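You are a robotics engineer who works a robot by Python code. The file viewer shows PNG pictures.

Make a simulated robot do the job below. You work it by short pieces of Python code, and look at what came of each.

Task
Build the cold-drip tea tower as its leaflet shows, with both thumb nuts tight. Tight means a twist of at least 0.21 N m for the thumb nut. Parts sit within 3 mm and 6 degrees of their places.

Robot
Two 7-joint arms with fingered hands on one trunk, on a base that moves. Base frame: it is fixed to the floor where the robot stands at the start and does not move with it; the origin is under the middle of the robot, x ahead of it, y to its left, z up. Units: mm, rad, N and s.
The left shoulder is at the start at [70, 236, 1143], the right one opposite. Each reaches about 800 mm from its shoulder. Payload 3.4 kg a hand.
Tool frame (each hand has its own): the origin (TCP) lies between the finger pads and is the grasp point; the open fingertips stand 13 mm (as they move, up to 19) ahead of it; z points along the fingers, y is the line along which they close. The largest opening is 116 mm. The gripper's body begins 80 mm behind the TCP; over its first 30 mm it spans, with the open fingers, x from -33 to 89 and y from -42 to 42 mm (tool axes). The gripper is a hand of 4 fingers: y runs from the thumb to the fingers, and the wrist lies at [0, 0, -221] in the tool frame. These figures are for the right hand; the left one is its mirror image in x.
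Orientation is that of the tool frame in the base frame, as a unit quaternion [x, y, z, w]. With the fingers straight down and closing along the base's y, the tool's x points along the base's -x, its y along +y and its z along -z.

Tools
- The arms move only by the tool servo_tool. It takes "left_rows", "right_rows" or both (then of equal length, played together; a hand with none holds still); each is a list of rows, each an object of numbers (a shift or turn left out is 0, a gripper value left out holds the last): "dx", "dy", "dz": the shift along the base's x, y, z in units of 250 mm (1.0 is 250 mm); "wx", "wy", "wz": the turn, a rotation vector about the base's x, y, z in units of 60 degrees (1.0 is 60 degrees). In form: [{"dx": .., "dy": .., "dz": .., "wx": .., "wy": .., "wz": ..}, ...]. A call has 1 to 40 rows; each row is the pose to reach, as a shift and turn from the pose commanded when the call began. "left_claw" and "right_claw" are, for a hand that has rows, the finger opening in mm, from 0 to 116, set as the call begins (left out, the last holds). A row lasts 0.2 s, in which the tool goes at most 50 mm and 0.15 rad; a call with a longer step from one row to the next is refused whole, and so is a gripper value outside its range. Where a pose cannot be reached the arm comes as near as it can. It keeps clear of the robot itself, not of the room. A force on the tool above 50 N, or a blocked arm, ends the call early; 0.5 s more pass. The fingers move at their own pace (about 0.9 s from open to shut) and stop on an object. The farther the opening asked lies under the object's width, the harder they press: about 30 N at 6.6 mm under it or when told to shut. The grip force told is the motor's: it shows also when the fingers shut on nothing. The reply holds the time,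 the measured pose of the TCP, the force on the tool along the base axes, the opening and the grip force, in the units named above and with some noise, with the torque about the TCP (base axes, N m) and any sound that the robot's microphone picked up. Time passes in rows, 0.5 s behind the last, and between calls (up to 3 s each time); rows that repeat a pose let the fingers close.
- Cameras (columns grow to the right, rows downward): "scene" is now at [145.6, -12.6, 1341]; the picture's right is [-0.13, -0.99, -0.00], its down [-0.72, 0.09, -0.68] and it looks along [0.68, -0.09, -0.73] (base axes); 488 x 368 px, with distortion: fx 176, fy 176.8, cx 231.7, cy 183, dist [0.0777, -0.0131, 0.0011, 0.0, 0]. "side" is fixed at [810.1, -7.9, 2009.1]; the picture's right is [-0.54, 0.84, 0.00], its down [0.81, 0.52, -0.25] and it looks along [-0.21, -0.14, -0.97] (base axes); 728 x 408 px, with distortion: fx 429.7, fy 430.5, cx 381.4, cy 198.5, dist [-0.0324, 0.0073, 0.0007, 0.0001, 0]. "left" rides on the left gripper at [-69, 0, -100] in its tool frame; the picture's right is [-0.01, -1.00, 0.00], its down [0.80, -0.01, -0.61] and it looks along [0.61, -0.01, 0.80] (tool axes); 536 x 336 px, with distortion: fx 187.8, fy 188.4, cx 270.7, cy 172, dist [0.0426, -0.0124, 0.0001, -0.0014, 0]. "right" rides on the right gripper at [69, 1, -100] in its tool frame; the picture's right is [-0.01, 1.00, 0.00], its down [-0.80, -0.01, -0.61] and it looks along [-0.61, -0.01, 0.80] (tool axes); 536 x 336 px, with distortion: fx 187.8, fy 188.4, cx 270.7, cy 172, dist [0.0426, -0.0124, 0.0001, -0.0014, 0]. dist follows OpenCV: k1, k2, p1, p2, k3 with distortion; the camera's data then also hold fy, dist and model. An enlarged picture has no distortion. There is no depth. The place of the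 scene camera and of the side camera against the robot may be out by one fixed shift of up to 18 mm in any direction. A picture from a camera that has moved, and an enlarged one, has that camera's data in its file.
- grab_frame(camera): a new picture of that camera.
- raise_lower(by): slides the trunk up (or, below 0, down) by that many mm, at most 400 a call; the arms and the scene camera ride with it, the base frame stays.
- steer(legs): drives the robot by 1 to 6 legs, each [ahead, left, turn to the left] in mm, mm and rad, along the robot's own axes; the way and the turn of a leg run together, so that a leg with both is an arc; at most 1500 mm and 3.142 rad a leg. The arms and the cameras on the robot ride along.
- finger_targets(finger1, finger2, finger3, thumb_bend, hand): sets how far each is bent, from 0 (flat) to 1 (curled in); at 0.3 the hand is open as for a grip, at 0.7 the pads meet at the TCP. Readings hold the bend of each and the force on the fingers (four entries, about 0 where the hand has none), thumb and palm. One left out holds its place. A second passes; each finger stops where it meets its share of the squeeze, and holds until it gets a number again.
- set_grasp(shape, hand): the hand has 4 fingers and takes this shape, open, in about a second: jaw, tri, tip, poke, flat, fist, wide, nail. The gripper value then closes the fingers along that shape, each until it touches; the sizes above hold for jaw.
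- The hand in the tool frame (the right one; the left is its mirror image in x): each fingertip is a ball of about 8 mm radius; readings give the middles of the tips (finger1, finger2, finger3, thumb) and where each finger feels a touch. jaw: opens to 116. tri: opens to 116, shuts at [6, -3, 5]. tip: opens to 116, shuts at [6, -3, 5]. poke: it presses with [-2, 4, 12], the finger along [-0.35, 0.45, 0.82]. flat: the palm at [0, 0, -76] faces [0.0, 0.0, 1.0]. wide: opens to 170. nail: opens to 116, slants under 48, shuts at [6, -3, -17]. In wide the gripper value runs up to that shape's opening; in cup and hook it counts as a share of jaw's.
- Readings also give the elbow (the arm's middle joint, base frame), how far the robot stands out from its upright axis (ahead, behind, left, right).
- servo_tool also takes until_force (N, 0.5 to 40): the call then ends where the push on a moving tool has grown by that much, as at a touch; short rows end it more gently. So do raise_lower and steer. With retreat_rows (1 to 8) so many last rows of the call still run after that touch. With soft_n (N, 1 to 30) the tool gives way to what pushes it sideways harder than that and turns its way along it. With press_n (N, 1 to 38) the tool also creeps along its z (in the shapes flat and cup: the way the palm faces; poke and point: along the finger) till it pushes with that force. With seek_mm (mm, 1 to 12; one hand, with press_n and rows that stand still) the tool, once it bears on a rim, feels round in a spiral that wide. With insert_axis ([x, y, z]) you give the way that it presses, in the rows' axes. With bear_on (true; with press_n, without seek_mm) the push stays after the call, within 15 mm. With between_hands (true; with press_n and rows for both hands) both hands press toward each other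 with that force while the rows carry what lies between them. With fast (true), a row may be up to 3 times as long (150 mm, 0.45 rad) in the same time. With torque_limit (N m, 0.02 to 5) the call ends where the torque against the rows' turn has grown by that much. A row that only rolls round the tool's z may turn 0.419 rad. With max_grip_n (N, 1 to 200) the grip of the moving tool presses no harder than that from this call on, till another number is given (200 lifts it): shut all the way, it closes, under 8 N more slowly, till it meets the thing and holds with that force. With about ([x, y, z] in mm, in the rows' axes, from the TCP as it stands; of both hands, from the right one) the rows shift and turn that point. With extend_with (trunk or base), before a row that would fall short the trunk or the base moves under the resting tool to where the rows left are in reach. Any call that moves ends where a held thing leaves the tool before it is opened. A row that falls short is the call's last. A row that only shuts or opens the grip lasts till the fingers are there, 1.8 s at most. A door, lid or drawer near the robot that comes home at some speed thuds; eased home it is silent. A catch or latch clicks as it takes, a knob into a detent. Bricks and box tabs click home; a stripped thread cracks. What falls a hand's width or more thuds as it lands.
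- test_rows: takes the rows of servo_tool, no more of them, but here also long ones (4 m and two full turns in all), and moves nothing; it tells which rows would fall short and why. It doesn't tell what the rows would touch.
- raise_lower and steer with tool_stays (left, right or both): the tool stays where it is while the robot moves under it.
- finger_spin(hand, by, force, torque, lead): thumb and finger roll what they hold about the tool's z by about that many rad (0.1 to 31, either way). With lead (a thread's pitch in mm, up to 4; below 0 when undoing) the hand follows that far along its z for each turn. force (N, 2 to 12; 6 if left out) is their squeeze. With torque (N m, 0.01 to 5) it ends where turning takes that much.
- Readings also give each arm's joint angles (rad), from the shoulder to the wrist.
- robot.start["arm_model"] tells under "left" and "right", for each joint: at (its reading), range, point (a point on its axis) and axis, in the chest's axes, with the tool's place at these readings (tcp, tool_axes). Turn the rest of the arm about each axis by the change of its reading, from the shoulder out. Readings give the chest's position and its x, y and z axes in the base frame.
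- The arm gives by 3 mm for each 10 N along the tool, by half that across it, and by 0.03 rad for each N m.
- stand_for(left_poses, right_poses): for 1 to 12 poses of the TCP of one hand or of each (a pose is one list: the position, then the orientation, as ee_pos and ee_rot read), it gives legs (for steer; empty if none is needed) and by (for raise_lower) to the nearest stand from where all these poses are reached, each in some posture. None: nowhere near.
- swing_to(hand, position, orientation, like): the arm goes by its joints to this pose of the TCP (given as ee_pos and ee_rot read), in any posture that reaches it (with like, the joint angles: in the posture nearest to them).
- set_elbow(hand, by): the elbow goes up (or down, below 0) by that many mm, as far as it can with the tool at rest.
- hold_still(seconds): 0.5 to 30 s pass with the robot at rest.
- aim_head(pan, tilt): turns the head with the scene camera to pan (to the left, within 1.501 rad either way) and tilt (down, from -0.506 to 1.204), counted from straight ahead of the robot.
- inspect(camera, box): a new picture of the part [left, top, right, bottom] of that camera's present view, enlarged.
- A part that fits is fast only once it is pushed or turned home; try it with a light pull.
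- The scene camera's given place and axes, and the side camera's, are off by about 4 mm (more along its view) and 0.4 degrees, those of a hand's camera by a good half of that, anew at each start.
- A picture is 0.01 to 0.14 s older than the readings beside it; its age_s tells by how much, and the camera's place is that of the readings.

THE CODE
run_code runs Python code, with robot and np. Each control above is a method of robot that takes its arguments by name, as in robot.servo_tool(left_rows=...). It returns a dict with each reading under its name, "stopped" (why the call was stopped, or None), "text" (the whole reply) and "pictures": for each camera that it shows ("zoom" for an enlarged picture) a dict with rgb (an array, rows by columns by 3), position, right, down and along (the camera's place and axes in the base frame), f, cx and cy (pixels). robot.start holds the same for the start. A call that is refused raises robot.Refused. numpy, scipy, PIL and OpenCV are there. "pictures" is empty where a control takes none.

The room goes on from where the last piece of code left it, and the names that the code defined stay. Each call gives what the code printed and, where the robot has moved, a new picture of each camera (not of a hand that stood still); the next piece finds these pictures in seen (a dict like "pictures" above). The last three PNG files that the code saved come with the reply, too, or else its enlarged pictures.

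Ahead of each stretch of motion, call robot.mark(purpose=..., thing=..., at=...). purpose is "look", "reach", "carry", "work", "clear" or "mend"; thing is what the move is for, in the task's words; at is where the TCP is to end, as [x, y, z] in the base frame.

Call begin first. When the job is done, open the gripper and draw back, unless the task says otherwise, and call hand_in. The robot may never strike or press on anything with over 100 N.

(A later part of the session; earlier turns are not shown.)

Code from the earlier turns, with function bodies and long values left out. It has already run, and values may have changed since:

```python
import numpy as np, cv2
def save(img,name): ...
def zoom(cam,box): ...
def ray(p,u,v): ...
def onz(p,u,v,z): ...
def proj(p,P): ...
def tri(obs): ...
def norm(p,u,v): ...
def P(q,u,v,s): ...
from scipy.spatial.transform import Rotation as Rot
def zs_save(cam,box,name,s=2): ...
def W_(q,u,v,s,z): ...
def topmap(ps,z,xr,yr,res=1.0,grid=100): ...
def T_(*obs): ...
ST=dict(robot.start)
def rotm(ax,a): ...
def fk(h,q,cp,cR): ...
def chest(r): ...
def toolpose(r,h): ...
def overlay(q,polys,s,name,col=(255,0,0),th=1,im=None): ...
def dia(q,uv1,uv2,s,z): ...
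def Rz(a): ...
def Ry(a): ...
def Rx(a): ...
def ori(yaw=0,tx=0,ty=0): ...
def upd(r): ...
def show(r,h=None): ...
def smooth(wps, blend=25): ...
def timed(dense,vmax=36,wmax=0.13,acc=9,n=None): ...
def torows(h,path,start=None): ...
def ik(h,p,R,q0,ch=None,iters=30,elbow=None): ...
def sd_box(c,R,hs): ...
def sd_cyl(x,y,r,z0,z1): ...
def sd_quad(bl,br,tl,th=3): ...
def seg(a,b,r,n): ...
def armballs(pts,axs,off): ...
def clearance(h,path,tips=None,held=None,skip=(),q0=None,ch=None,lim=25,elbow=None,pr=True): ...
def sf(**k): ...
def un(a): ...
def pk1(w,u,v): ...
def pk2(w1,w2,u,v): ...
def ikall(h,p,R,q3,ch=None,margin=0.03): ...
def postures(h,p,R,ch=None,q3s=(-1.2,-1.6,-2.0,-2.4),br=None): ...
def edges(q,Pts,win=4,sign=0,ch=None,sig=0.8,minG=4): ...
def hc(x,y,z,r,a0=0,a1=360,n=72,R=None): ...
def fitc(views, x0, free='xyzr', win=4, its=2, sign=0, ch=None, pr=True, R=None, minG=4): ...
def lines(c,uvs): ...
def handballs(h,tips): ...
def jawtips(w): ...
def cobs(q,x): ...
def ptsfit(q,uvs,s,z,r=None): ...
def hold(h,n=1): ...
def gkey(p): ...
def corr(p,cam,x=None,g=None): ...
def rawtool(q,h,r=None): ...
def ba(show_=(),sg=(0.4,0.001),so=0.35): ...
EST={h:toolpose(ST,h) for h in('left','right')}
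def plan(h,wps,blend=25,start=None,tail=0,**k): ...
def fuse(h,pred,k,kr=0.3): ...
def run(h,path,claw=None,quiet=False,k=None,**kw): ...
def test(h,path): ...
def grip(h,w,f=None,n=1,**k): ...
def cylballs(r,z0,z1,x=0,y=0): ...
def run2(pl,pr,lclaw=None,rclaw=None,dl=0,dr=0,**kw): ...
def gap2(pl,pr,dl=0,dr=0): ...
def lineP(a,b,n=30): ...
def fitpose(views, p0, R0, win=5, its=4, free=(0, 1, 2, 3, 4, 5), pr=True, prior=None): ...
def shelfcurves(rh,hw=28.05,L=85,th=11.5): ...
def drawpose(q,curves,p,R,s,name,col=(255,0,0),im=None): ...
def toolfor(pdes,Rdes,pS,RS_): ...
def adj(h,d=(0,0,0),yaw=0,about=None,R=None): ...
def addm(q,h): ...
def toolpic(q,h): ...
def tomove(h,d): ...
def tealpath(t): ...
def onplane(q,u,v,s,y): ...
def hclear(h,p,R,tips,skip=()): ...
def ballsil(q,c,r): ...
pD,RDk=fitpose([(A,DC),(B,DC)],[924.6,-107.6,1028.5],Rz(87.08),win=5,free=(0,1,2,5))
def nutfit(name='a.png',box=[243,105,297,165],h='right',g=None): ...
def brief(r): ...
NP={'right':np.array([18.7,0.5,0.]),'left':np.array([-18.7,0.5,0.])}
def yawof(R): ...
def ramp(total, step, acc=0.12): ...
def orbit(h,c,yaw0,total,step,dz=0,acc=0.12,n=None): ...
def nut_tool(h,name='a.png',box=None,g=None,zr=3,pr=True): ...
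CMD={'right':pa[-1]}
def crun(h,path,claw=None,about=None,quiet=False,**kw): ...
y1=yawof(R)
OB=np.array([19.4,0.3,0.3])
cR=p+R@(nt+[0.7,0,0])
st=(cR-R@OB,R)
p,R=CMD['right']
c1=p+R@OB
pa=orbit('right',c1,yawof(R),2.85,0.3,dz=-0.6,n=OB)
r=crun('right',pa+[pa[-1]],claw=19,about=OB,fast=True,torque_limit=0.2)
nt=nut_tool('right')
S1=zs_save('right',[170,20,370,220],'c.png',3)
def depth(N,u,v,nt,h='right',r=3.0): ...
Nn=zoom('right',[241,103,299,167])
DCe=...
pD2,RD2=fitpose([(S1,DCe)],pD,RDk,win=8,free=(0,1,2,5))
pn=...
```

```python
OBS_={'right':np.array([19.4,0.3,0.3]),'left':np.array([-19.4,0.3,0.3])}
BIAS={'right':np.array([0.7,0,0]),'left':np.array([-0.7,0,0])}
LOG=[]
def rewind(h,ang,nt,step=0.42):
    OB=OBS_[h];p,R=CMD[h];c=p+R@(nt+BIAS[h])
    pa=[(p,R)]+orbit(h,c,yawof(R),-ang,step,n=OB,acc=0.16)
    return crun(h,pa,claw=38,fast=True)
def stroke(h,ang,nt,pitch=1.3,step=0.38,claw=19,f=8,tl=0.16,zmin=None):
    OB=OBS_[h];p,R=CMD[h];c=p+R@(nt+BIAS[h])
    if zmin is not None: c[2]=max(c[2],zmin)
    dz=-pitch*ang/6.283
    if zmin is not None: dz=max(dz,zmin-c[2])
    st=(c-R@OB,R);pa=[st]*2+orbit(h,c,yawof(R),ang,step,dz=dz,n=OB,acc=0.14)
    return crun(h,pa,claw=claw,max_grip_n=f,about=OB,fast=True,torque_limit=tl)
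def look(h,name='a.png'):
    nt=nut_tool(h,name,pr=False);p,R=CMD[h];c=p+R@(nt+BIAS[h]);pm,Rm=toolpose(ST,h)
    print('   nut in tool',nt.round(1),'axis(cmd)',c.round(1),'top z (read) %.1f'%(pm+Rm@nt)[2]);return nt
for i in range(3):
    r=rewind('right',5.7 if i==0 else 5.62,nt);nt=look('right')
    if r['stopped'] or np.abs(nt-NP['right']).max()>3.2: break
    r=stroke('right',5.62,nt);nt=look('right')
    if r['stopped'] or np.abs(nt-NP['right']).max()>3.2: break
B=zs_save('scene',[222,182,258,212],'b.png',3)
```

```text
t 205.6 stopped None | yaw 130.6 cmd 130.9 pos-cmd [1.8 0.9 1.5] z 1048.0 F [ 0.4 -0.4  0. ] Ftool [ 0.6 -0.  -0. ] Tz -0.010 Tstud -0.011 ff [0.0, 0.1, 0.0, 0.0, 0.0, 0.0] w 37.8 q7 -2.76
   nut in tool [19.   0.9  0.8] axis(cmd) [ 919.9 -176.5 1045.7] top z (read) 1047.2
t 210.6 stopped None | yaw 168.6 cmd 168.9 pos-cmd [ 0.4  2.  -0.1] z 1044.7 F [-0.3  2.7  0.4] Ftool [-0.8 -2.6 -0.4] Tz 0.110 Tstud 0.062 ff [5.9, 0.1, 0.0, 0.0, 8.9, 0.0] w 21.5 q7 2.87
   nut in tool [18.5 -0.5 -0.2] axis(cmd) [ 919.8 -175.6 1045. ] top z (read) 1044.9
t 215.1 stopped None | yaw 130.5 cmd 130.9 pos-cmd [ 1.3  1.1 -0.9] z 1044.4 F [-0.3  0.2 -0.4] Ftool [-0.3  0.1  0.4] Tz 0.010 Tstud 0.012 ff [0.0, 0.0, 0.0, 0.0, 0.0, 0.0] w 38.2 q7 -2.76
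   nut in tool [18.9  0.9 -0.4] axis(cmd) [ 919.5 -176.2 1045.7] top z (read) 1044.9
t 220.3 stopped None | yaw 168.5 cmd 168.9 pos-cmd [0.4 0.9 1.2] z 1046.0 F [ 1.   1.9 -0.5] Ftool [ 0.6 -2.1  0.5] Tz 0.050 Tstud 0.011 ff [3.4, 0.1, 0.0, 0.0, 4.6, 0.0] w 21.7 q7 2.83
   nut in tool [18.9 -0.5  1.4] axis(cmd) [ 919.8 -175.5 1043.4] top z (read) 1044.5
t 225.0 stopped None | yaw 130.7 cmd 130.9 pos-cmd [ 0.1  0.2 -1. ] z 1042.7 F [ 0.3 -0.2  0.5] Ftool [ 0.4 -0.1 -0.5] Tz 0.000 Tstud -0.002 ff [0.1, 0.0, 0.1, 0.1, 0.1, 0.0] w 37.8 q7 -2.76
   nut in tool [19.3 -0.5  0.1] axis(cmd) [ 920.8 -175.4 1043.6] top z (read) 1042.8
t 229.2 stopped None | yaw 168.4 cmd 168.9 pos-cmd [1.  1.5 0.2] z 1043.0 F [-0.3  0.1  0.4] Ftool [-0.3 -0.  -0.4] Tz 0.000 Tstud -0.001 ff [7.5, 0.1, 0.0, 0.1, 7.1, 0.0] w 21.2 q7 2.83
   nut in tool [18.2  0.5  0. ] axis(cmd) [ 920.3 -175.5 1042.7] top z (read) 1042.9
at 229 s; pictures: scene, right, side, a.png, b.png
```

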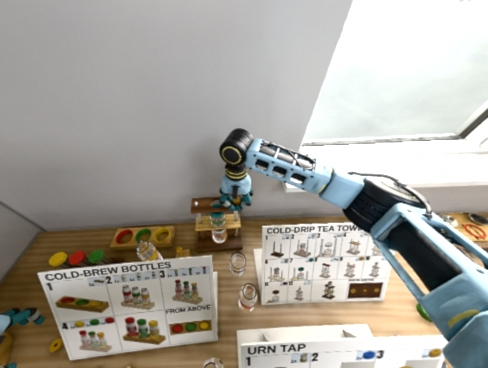

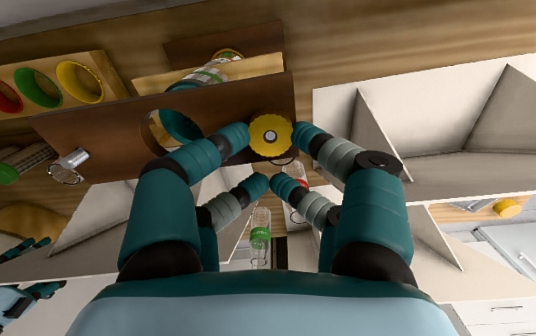

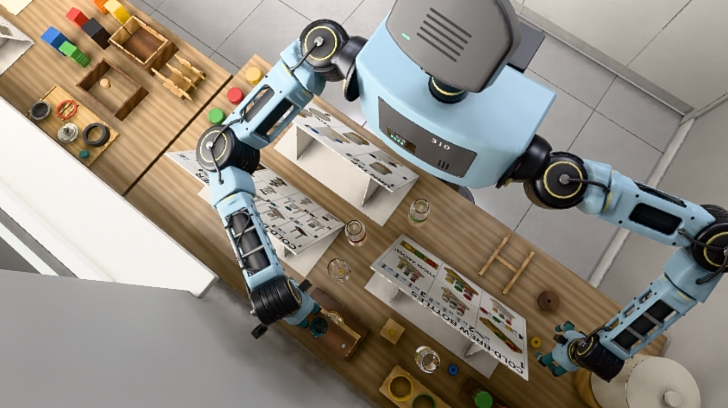

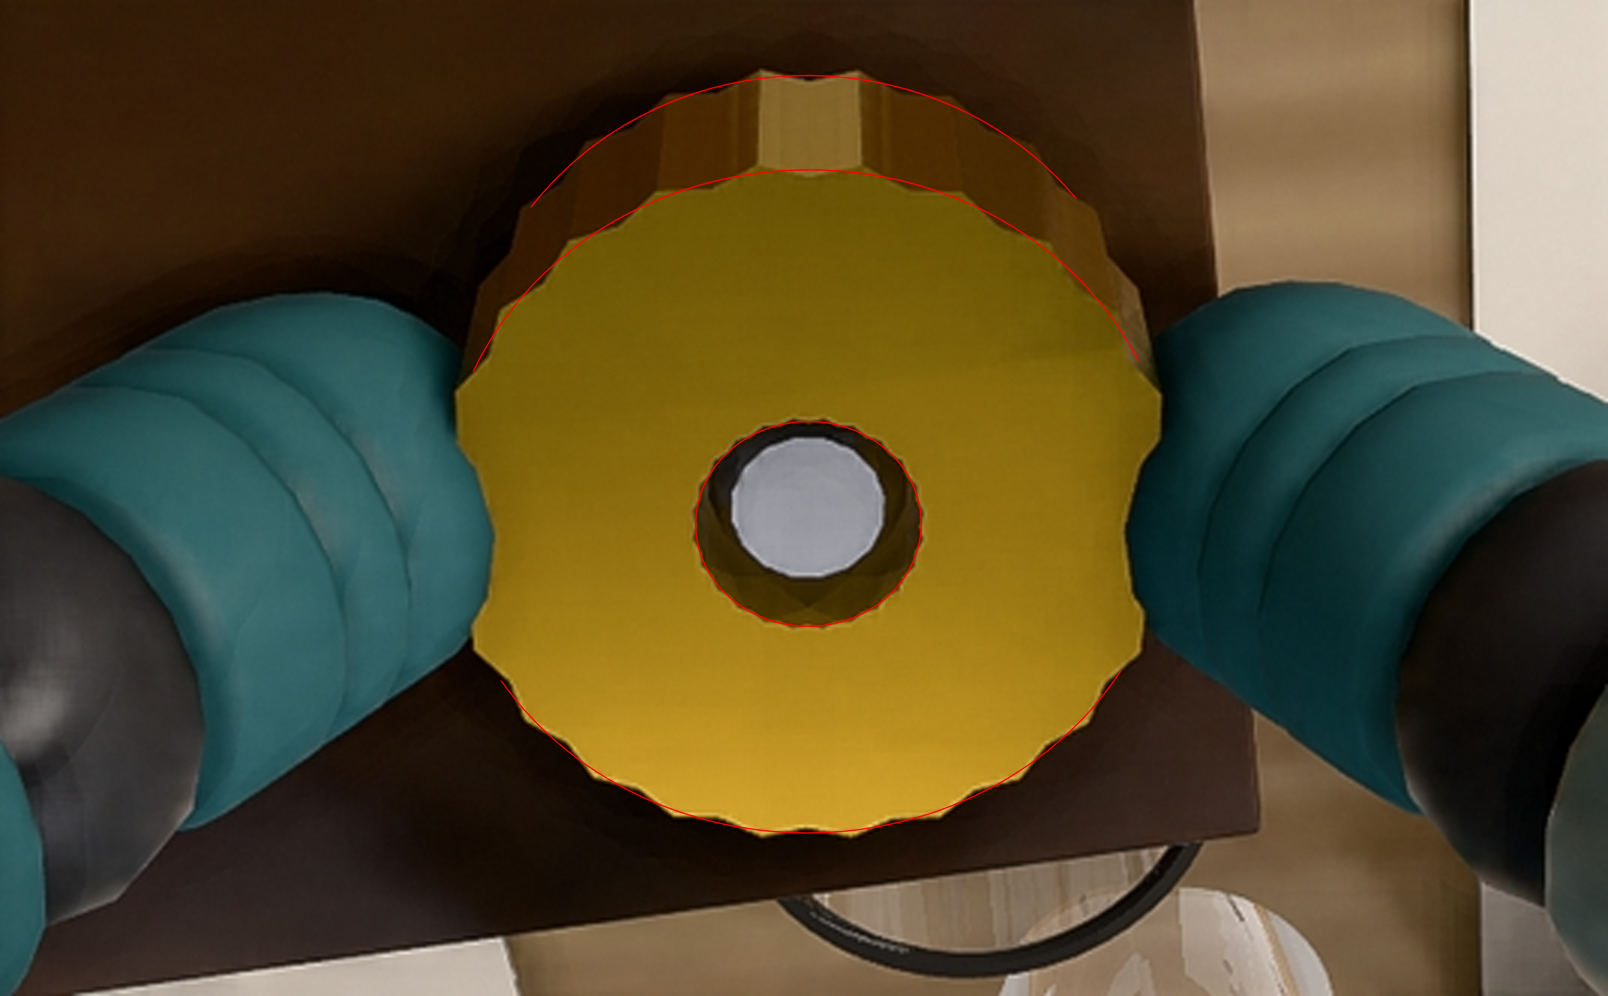

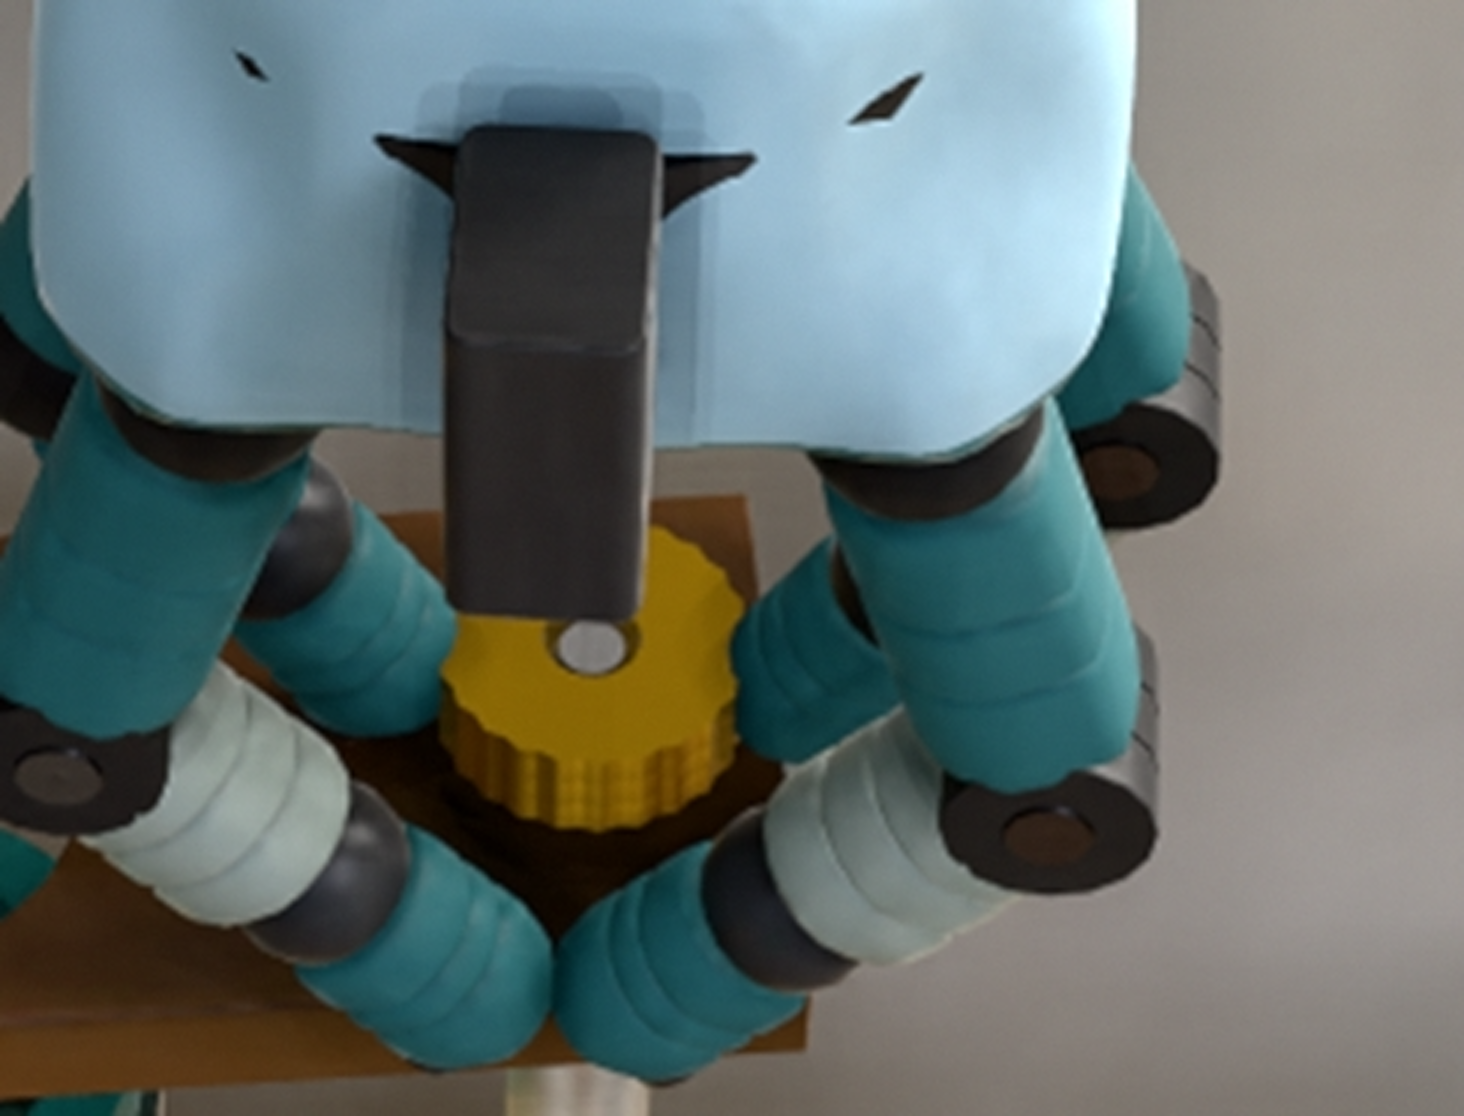

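```python
Nn=zoom('right',[241,103,299,167]);Nn['cam']='right'
print('depth',depth(Nn,808,577,nt),depth(Nn,808,437,nt,r=-3.0))
show(ST and r,None) if False else show(r)
Q,_=clearance('right',[CMD['right']],skip=('postR','dark'),lim=120)
```

```text
depth 1.5100730376689389 1.5161234621399093
t 229.2 stopped: None
left [665.  400.1 900.6] yaw 81.8 zaxis [0.003, -0.003, -1.0] F [1.4, -0.1, -0.2] T [-0.02, 0.03, 0.02] w 66.1 gf 0.1 jaw
   tips [[-18.9, 41.0, 5.8], [18.1, 40.3, 5.1], [19.4, -40.6, 5.0], [-18.6, -41.1, 5.0]] ff [0.0, 0.0, 0.0, 0.1, 0.0, 0.0] bend [0.47, 0.47, 0.47, 0.47]
   q [1.3, 1.866, -1.972, 1.927, -1.747, 0.923, -0.037] elbow [422.9, 394.8, 1310.3]
right [ 902.8 -169.9 1043. ] yaw 168.4 zaxis [-0.005, -0.008, -1.0] F [-0.3, 0.1, 0.4] T [0.01, 0.02, 0.0] w 21.2 gf 8.2 tip
   tips [[19.0, 20.0, 5.6], [-19.1, 6.6, 1.0], [-18.9, -8.4, 1.1], [19.2, -18.7, 3.5]] ff [7.5, 0.1, 0.0, 0.1, 7.1, 0.0] bend [0.62, 0.71, 0.71, 0.62]
   q [1.241, 0.375, -1.267, 1.508, 1.248, -1.726, 2.833] elbow [727.1, -420.3, 1229.0]
  > right joints allow a turn about the tool's z of: [0.175, -5.76]
  chest [408.3, -107.1, 1306.0] base [405.7, -108.7, 0.001]
rows 1 ik err 0.0 q end [1.24, 0.38, -1.27, 1.5, 1.25, -1.72, 2.81] elbow [ 727.6 -419.  1228.9]
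   [(38.9, 'cam', 'wall', 0), (43.2, 'fingers', 'green', 0), (73.7, 'fingers', 'leafT', 0), (83.0, 'wrist', 'wall', 0), (83.3, 'fingers', 'postL', 0), (90.8, 'palm', 'wall', 0), (92.6, 'fingers', 'wall', 0), (95.7, 'neck', 'wall', 0), (113.9, 'fingers', 'light', 0), (115.9, 'palm', 'leafT', 0), (116.6, 'forearm', 'wall', 0)]
at 229 s; pictures: 354_zoom.png
```

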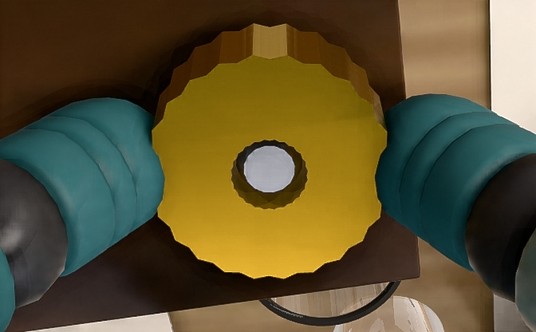

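```python
def rewind(h,ang,nt,step=0.42,zmin=-1e9):
    OB=OBS_[h];p,R=CMD[h];c=p+R@(nt+BIAS[h]);c[2]=max(c[2],zmin)
    pa=[(p,R)]+orbit(h,c,yawof(R),-ang,step,n=OB,acc=0.16)
    return crun(h,pa,claw=38,fast=True)
for i in range(3):
    r=rewind('right',5.6 if i==0 else 5.5,nt,zmin=1040.3);nt=look('right')
    if r['stopped'] or np.abs(nt-NP['right']).max()>3.2: break
    r=stroke('right',5.5,nt,pitch=1.25,zmin=1039.6);nt=look('right')
    if r['stopped'] or np.abs(nt-NP['right']).max()>3.2: break
print(r['right_elbow'])
B=zs_save('scene',[222,185,258,215],'b.png',3)
```

```text
t 233.8 stopped None | yaw 129.4 cmd 129.8 pos-cmd [1.2 1.5 1.3] z 1044.3 F [ 0.2 -0.2  0.1] Ftool [ 0.3 -0.  -0.1] Tz 0.000 Tstud -0.001 ff [0.0, 0.1, 0.0, 0.0, 0.0, 0.1] w 37.5 q7 -2.75
   nut in tool [18.1  1.3  1.6] axis(cmd) [ 919.2 -175.7 1041.4] top z (read) 1042.8
t 238.1 stopped None | yaw 174.2 cmd 174.6 pos-cmd [-0.9  1.4  1.5] z 1042.1 F [-3.3 -0.5 -0.1] Ftool [-3.2  0.8  0.1] Tz 0.010 Tstud 0.027 ff [6.3, 0.1, 0.0, 0.0, 6.2, 0.0] w 22.9 q7 2.73
   nut in tool [20.6  0.6 -1.2] axis(cmd) [ 921.  -176.2 1041.9] top z (read) 1043.3
t 242.6 stopped None | yaw 129.3 cmd 129.8 pos-cmd [0.6 0.1 0.8] z 1043.0 F [-0.2 -0.6  0. ] Ftool [0.3 0.5 0. ] Tz 0.020 Tstud 0.030 ff [0.0, 0.1, 0.0, 0.0, 0.0, 0.1] w 39.0 q7 -2.75
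   nut in tool [17.5 -0.3  0.8] axis(cmd) [ 920.8 -174.9 1041.4] top z (read) 1042.3
t 245.7 stopped stopped in row 14 (right hand): the held thing left the tool; the commanded pose is now the measured one | yaw -59.2 cmd -59.5 pos-cmd [ 2.7 -2.   1.4] z 1042.4 F [ 0.9 -7.4  1.8] Ftool [-6.8 -3.  -1.8] Tz 0.200 Tstud 0.146 ff [0.1, 0.0, 0.0, 0.0, 5.9, 0.1] w 18.8 q7 0.42
   nut in tool [21.4  0.5 -1.6] axis(cmd) [ 919.5 -172.4 1042.7] top z (read) 1043.9
[732.6, -428.1, 1254.4]
at 246 s; pictures: scene, right, side, a.png, b.png
```

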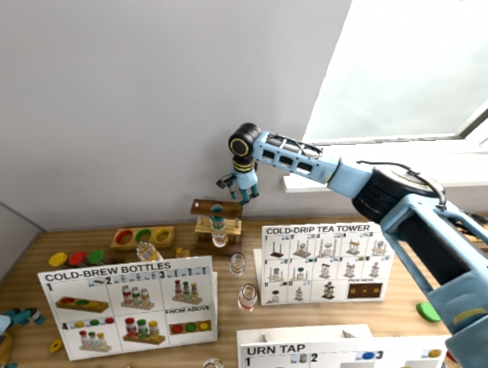

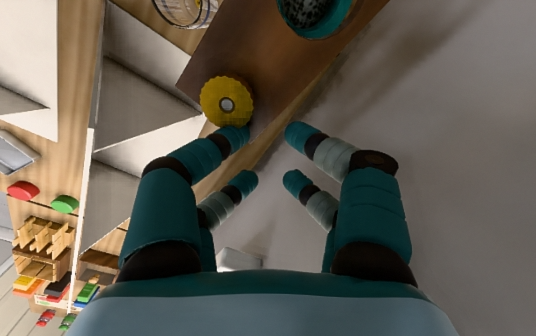

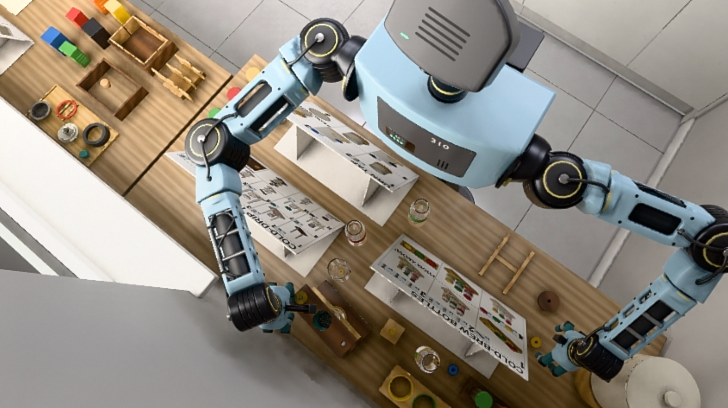

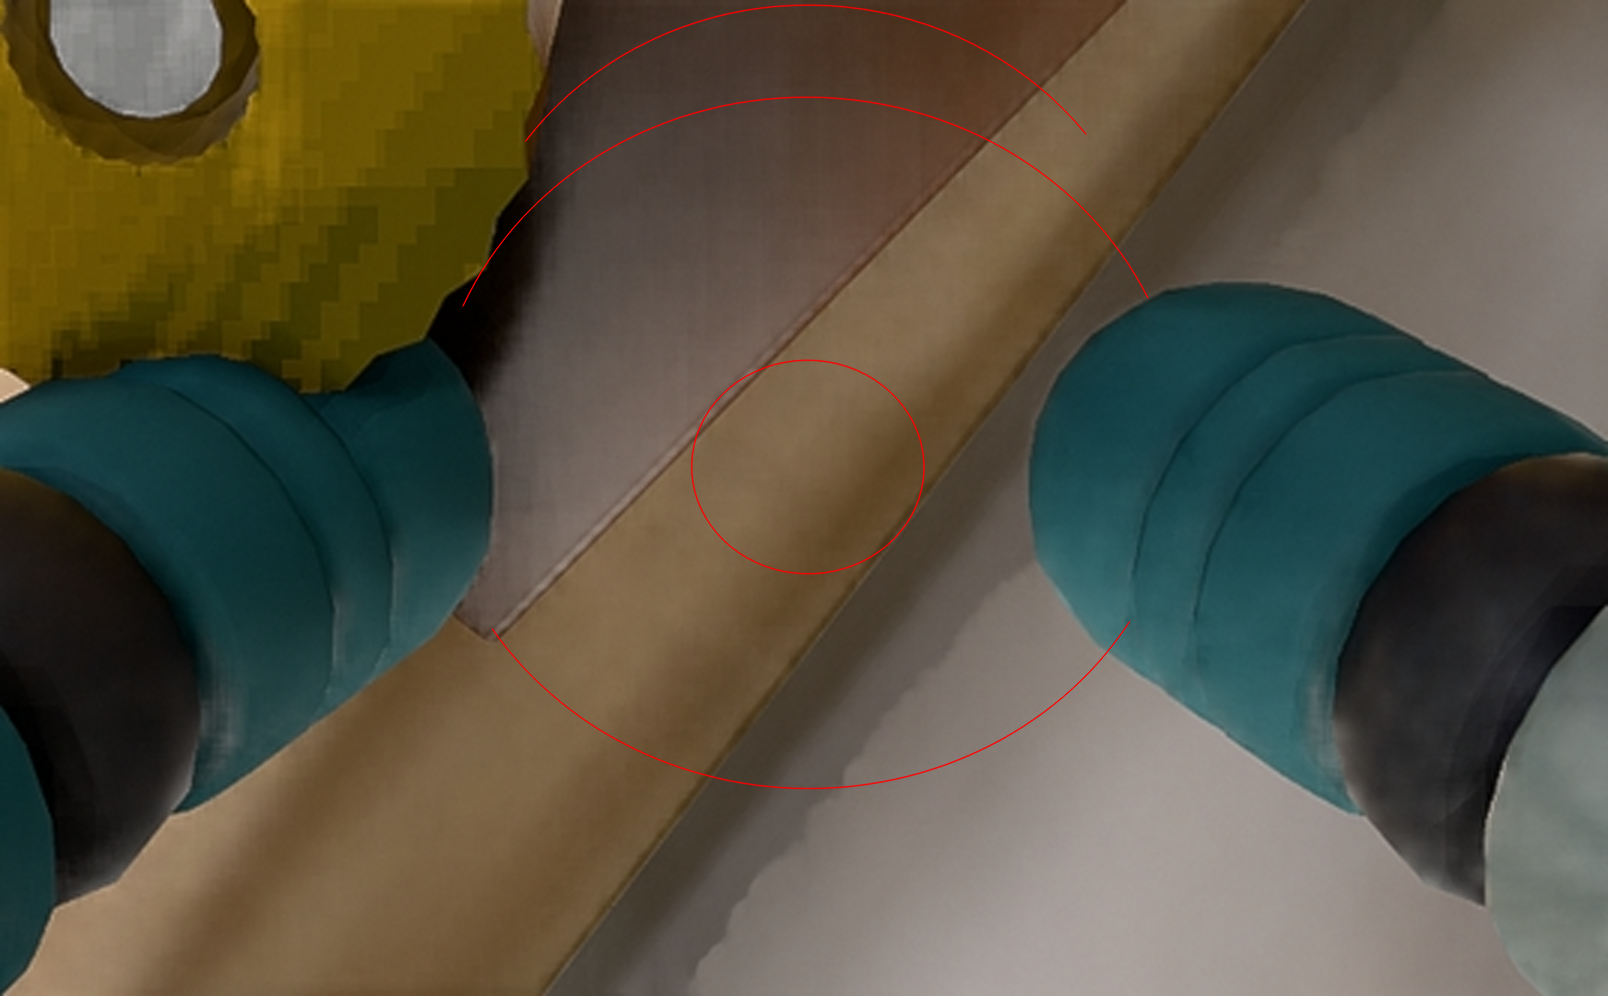

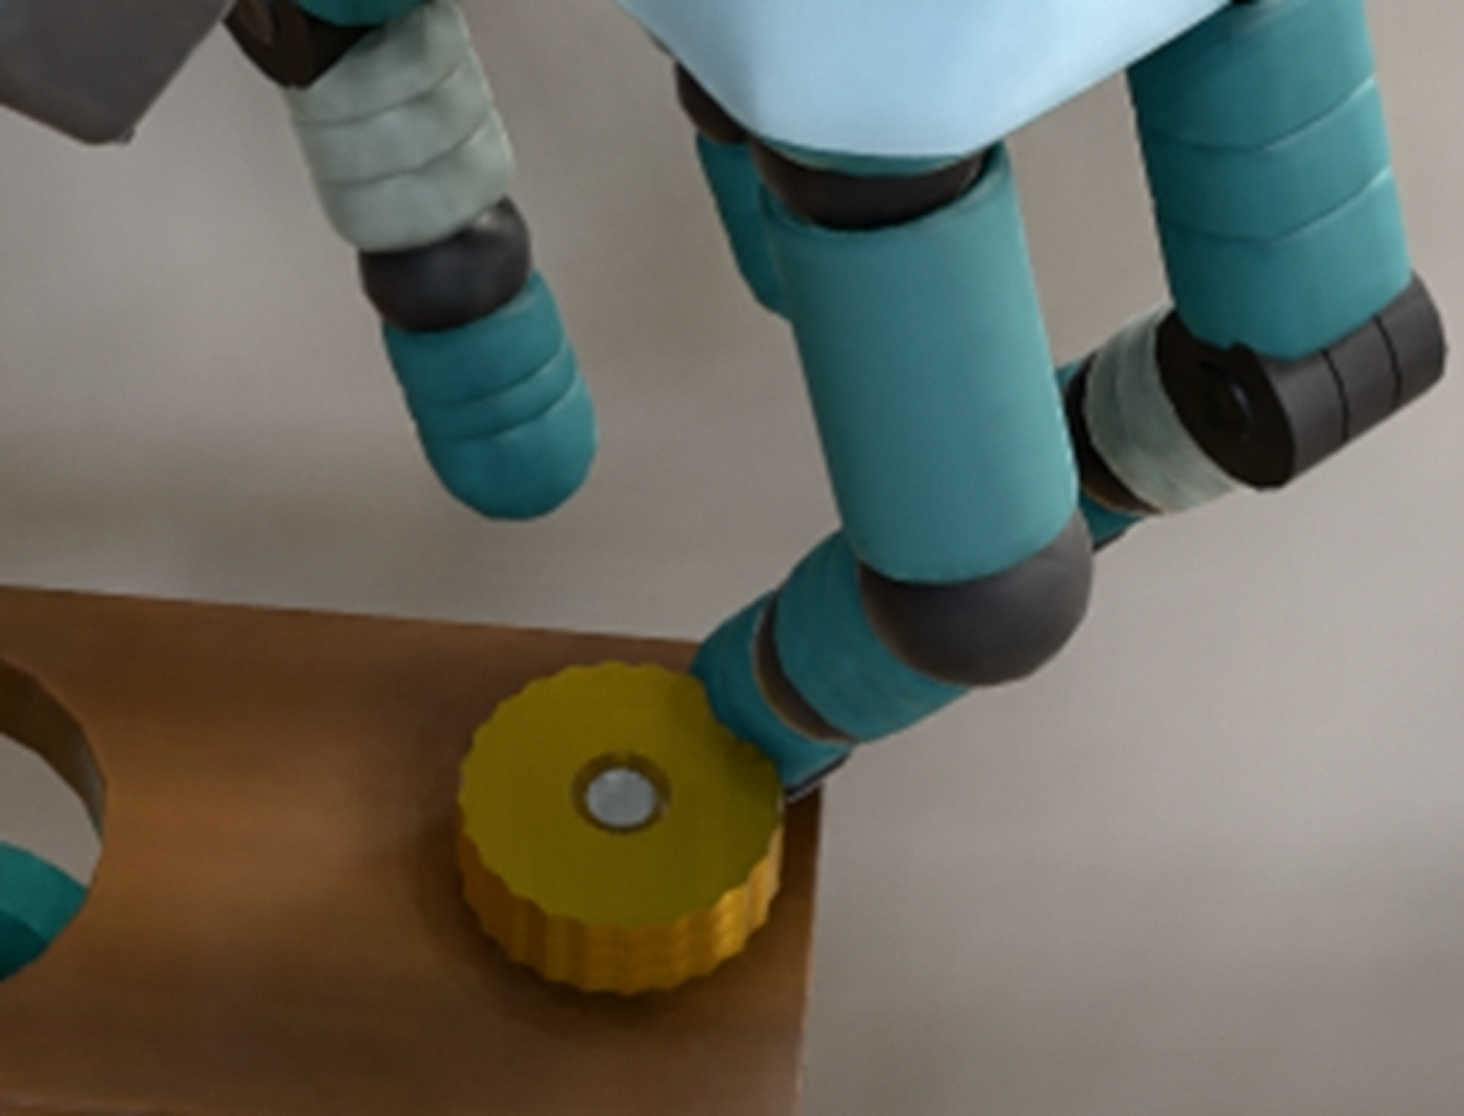

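```python
A=zs_save('side',[275,270,385,370],'a.png',2)
B=zs_save('scene',[180,190,260,265],'b.png',3)
S1=zs_save('right',[150,0,390,190],'c.png',3)
print(r['text'])
```

```text
time: 245.7
left_ee_pos: [665.5, 399.9, 900.5]
left_ee_rot: [-0.655, 0.755, -0.001, -0.002]
left_wrist_force: [-0.7, 0.0, 0.7]
left_torque: [0.0, -0.02, 0.04]
left_grip_width: 66.1
left_gripper_force: 0.1
left_shape: jaw
left_bend: [0.47, 0.47, 0.47, 0.47]
left_finger forces: [0.0, 0.0, 0.0, 0.1, 0.0, 0.0]
left_fingertips: [[-18.9, 41.0, 5.8], [18.1, 40.3, 5.1], [19.4, -40.6, 5.0], [-18.6, -41.1, 5.0]]
left_joint angles: [1.299, 1.861, -1.977, 1.922, -1.745, 0.916, -0.038]
left_elbow: [423.0, 394.9, 1311.0]
right_ee_pos: [933.1, -193.7, 1042.4]
right_ee_rot: [0.494, 0.869, -0.002, 0.001]
right_wrist_force: [0.9, -7.4, 1.8]
right_torque: [0.03, 0.02, 0.2]
right_grip_width: 18.8
right_gripper_force: 0.0
right_shape: tip
right_bend: [0.64, 0.64, 0.64, 0.63]
right_finger forces: [0.1, 0.0, 0.0, 0.0, 5.9, 0.1]
right_fingertips: [[19.1, 16.8, 3.8], [-19.1, 17.4, 4.3], [-18.9, -16.6, 4.1], [18.2, -20.1, 6.5]]
right_touch: [-, -, -, [24.5, -23.7, -0.4]]
right_joint angles: [1.349, 0.412, -1.393, 1.398, 1.354, -1.623, 0.424]
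right_elbow: [732.6, -428.1, 1254.4]
right joints allow a turn about the tool's z of: [2.618, -3.316]
trunk travel left (down, up): [-815.0, 125.0]
robot x, y, heading: [405.6, -108.7, 0.003]
stands out: [589.0, 263.0, 605.0, 389.0]
chest position: [410.7, -108.3, 1307.8]
chest axes: [[1.0, -0.0008, -0.0028], [0.0008, 1.0, -0.0007], [0.0028, 0.0007, 1.0]]
head pan, tilt: [-0.129, 0.817]
stopped in row 14 (right hand): the held thing left the tool; the commanded pose is now the measured one
at 246 s; pictures: a.png, b.png, c.png
```

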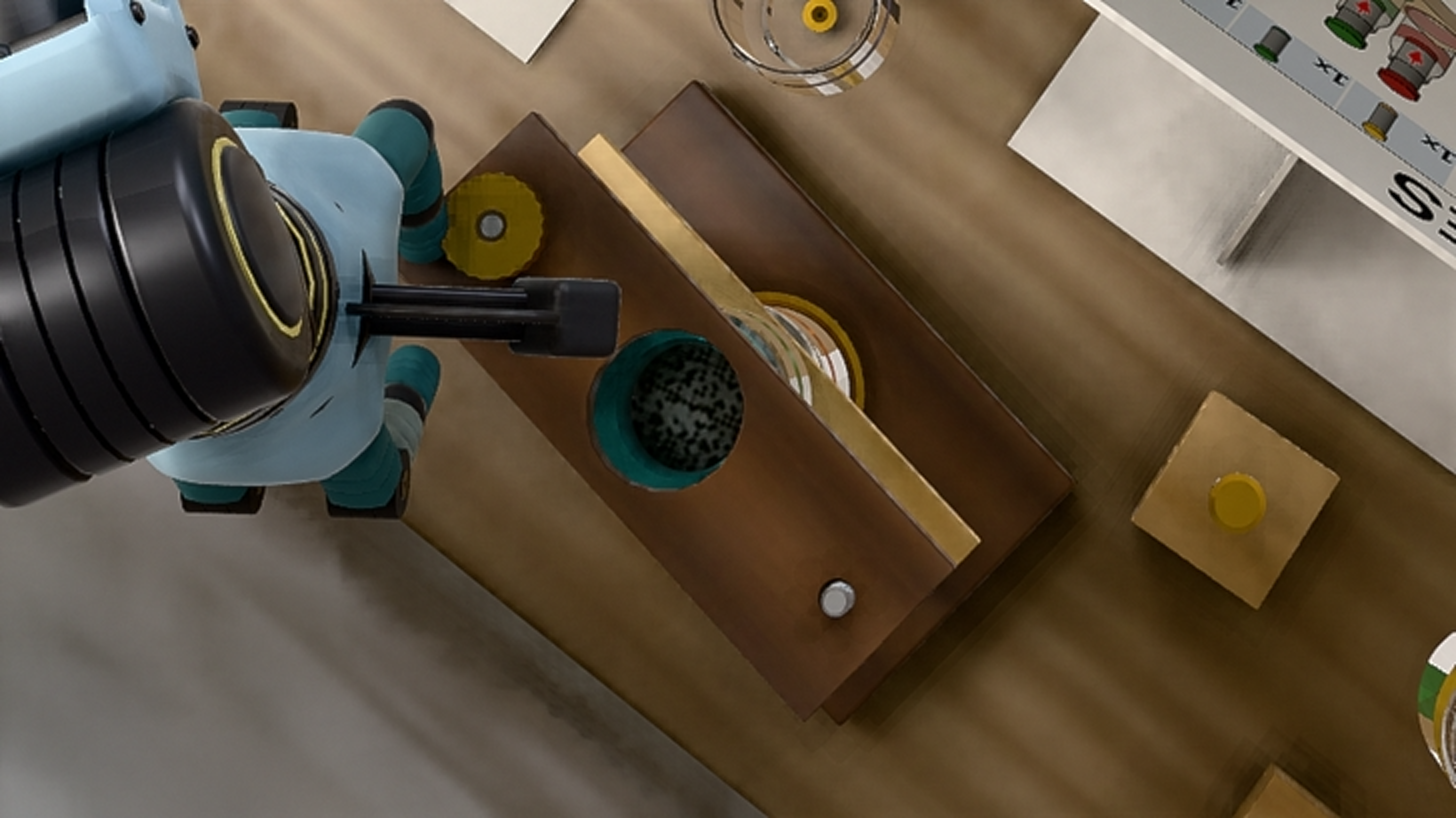

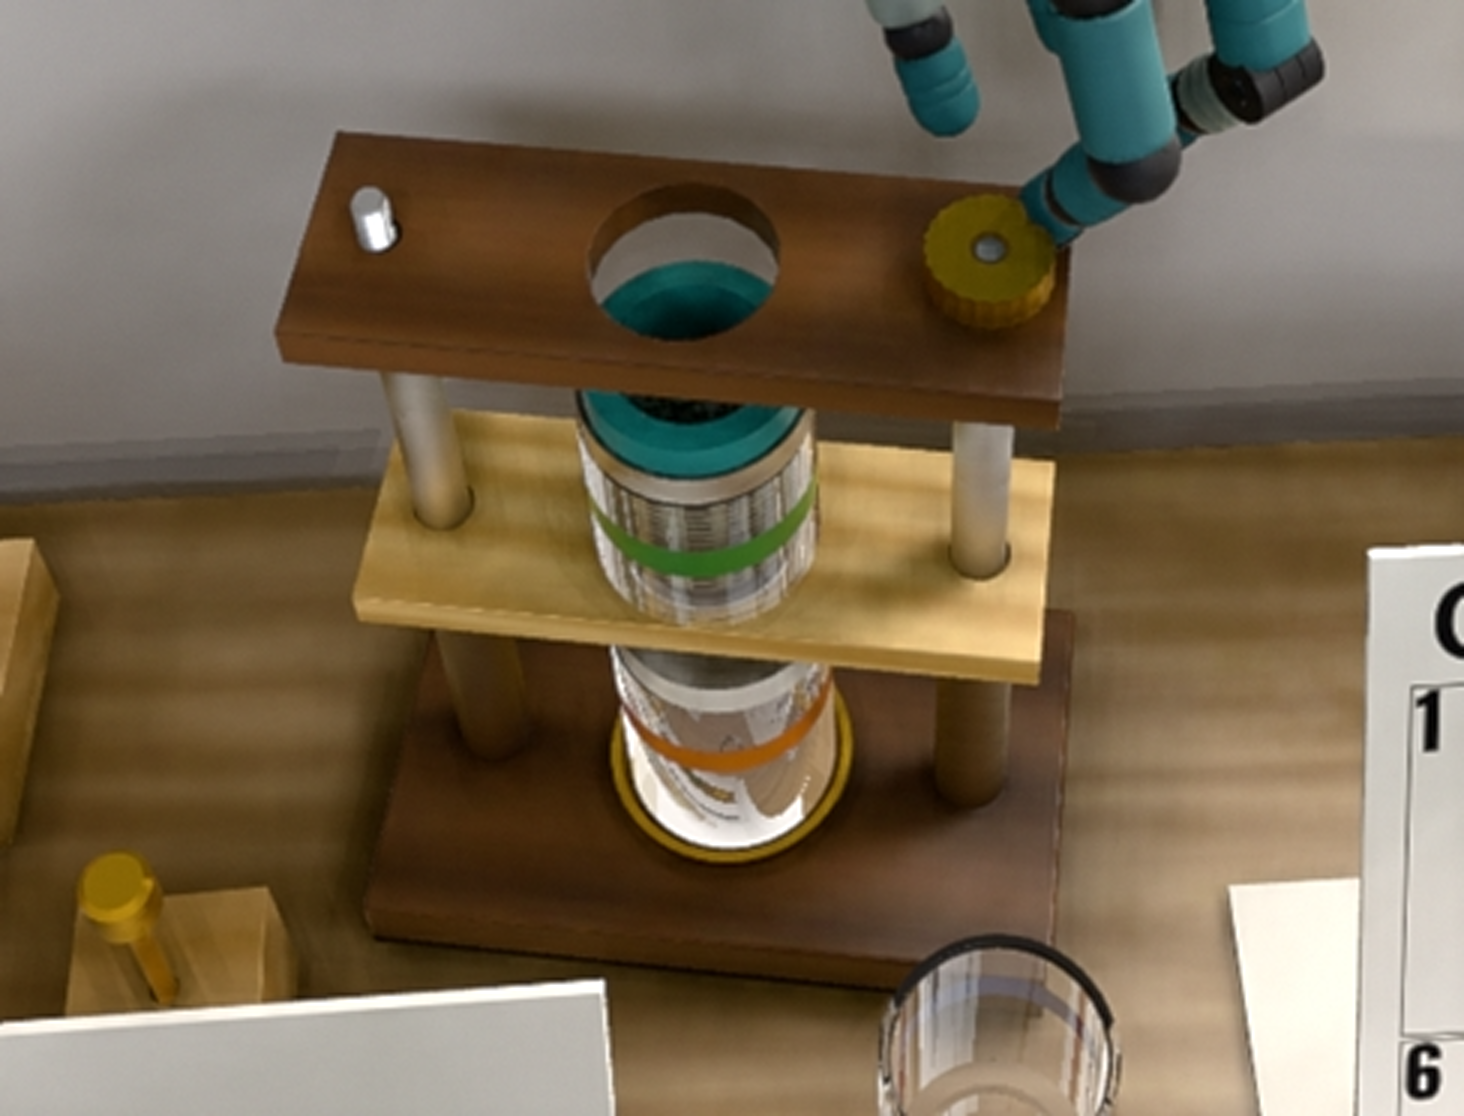

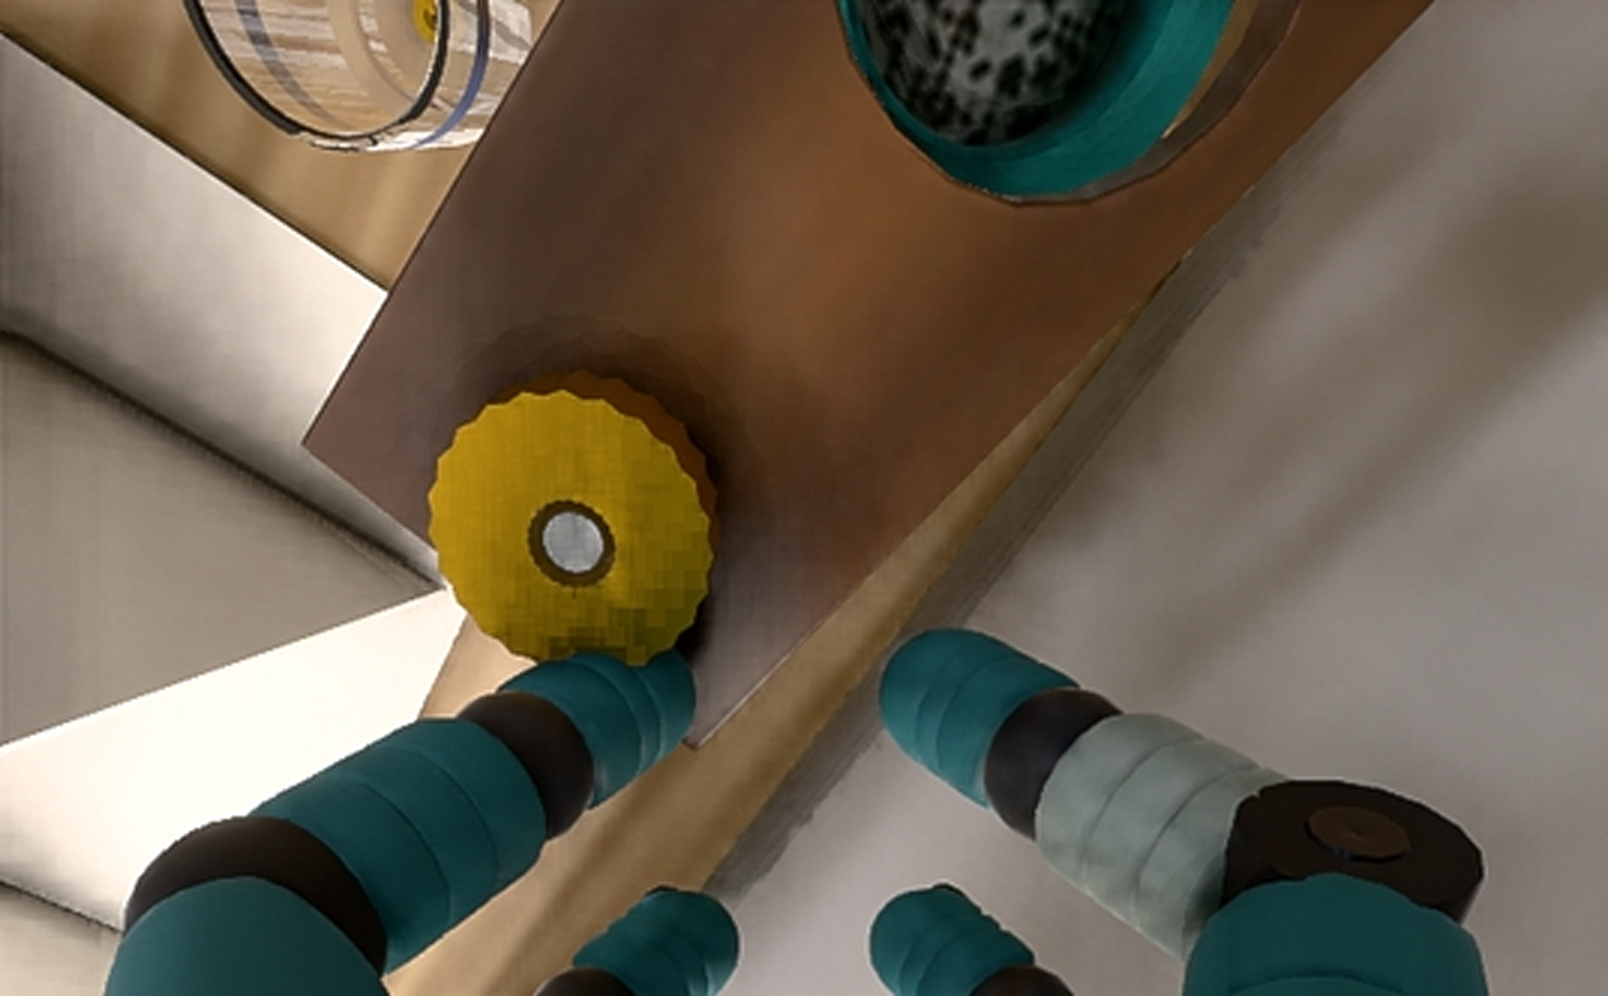

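```python
c1=W_(B,683,260,3,1028.8);sl=W_(B,370,200,3,1042.5);sr=W_(B,989,248,3,1042.5);print(c1,sl,sr)
yw=np.degrees(np.arctan2(sl[1]-sr[1],sl[0]-sr[0]));print(yw)
DCa=[lineP([-83,28.05,0],[83,28.05,0],80),lineP([-40,-28.05,0],[83,-28.05,0],60),lineP([85,-26,0],[85,26,0],25),hc(0,0,0,21.3,n=60)]
DCh=[lineP([-83,28.05,0],[-20,28.05,0],50),lineP([-83,-28.05,0],[0,-28.05,0],60),lineP([-85,10,0],[-85,26,0],12),hc(0,0,0,21.3,130,270,40)]
pD,RDk=fitpose([(A,DCa),(B,DCa)],(sl+sr)/2-[0,0,13.7],Rz(yw),win=6,free=(0,1,2,5))
pDf,RDf=fitpose([(A,DCa),(B,DCa)],pD,RDk,win=3)
print('yaw',np.degrees(np.arctan2(RDk[1,0],RDk[0,0])))
nC=[hc(0,0,0,4.37),hc(0,0,0,14.07,0,215,80)]
pn,_=fitpose([(A,nC),(B,nC)],pD+RDk@[-67.7,0,14],np.eye(3),win=5,free=(0,1,2));print('fixed cams: nut in shelf',RDk.T@(pn-pD))
pDh,RDh=fitpose([(S1,DCh)],pD,RDk,win=8,free=(0,1,2,5))
pnh,_=fitpose([(S1,nC)],pDh+RDh@[-67.7,0,14],np.eye(3),win=5,free=(0,1,2));print('hand: nut in shelf',RDh.T@(pnh-pDh))
im=drawpose(S1,DCh,pDh,RDh,3,None);drawpose(S1,nC+[hc(0,0,-10,14.07,0,150)],pnh,np.eye(3),3,'c.png',im=im)
im=drawpose(B,DCa,pD,RDk,3,None);drawpose(B,nC+[hc(0,0,-10,14.07,100,260)],pn,np.eye(3),3,'b.png',im=im)
Z=zs_save('scene',[226,198,242,214],'a.png',3)
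```

```text
[ 909.6 -108.9 1028.8] [ 924.3  -42.5 1042.5] [ 894.5 -174.6 1042.5]
77.29194733921992
pose [909.53, -109.01, 1028.41] rot deg [0.0, 0.0, -0.34] med px 0.19 n 372
pose [909.41, -109.18, 1029.15] rot deg [0.11, 1.25, -0.08] med px 0.18 n 361
yaw 76.94954974063215
pose [893.72, -175.18, 1044.29] rot deg [0.0, 0.0, 0.0] med px 0.25 n 256
fixed cams: nut in shelf [-68.    0.5  15.9]
pose [908.89, -109.93, 1026.89] rot deg [0.0, 0.0, 0.17] med px 0.14 n 134
pose [893.14, -175.93, 1041.8] rot deg [0.0, 0.0, 0.0] med px 0.15 n 151
hand: nut in shelf [-67.9   0.6  14.9]
at 246 s; pictures: c.png, b.png, a.png
```

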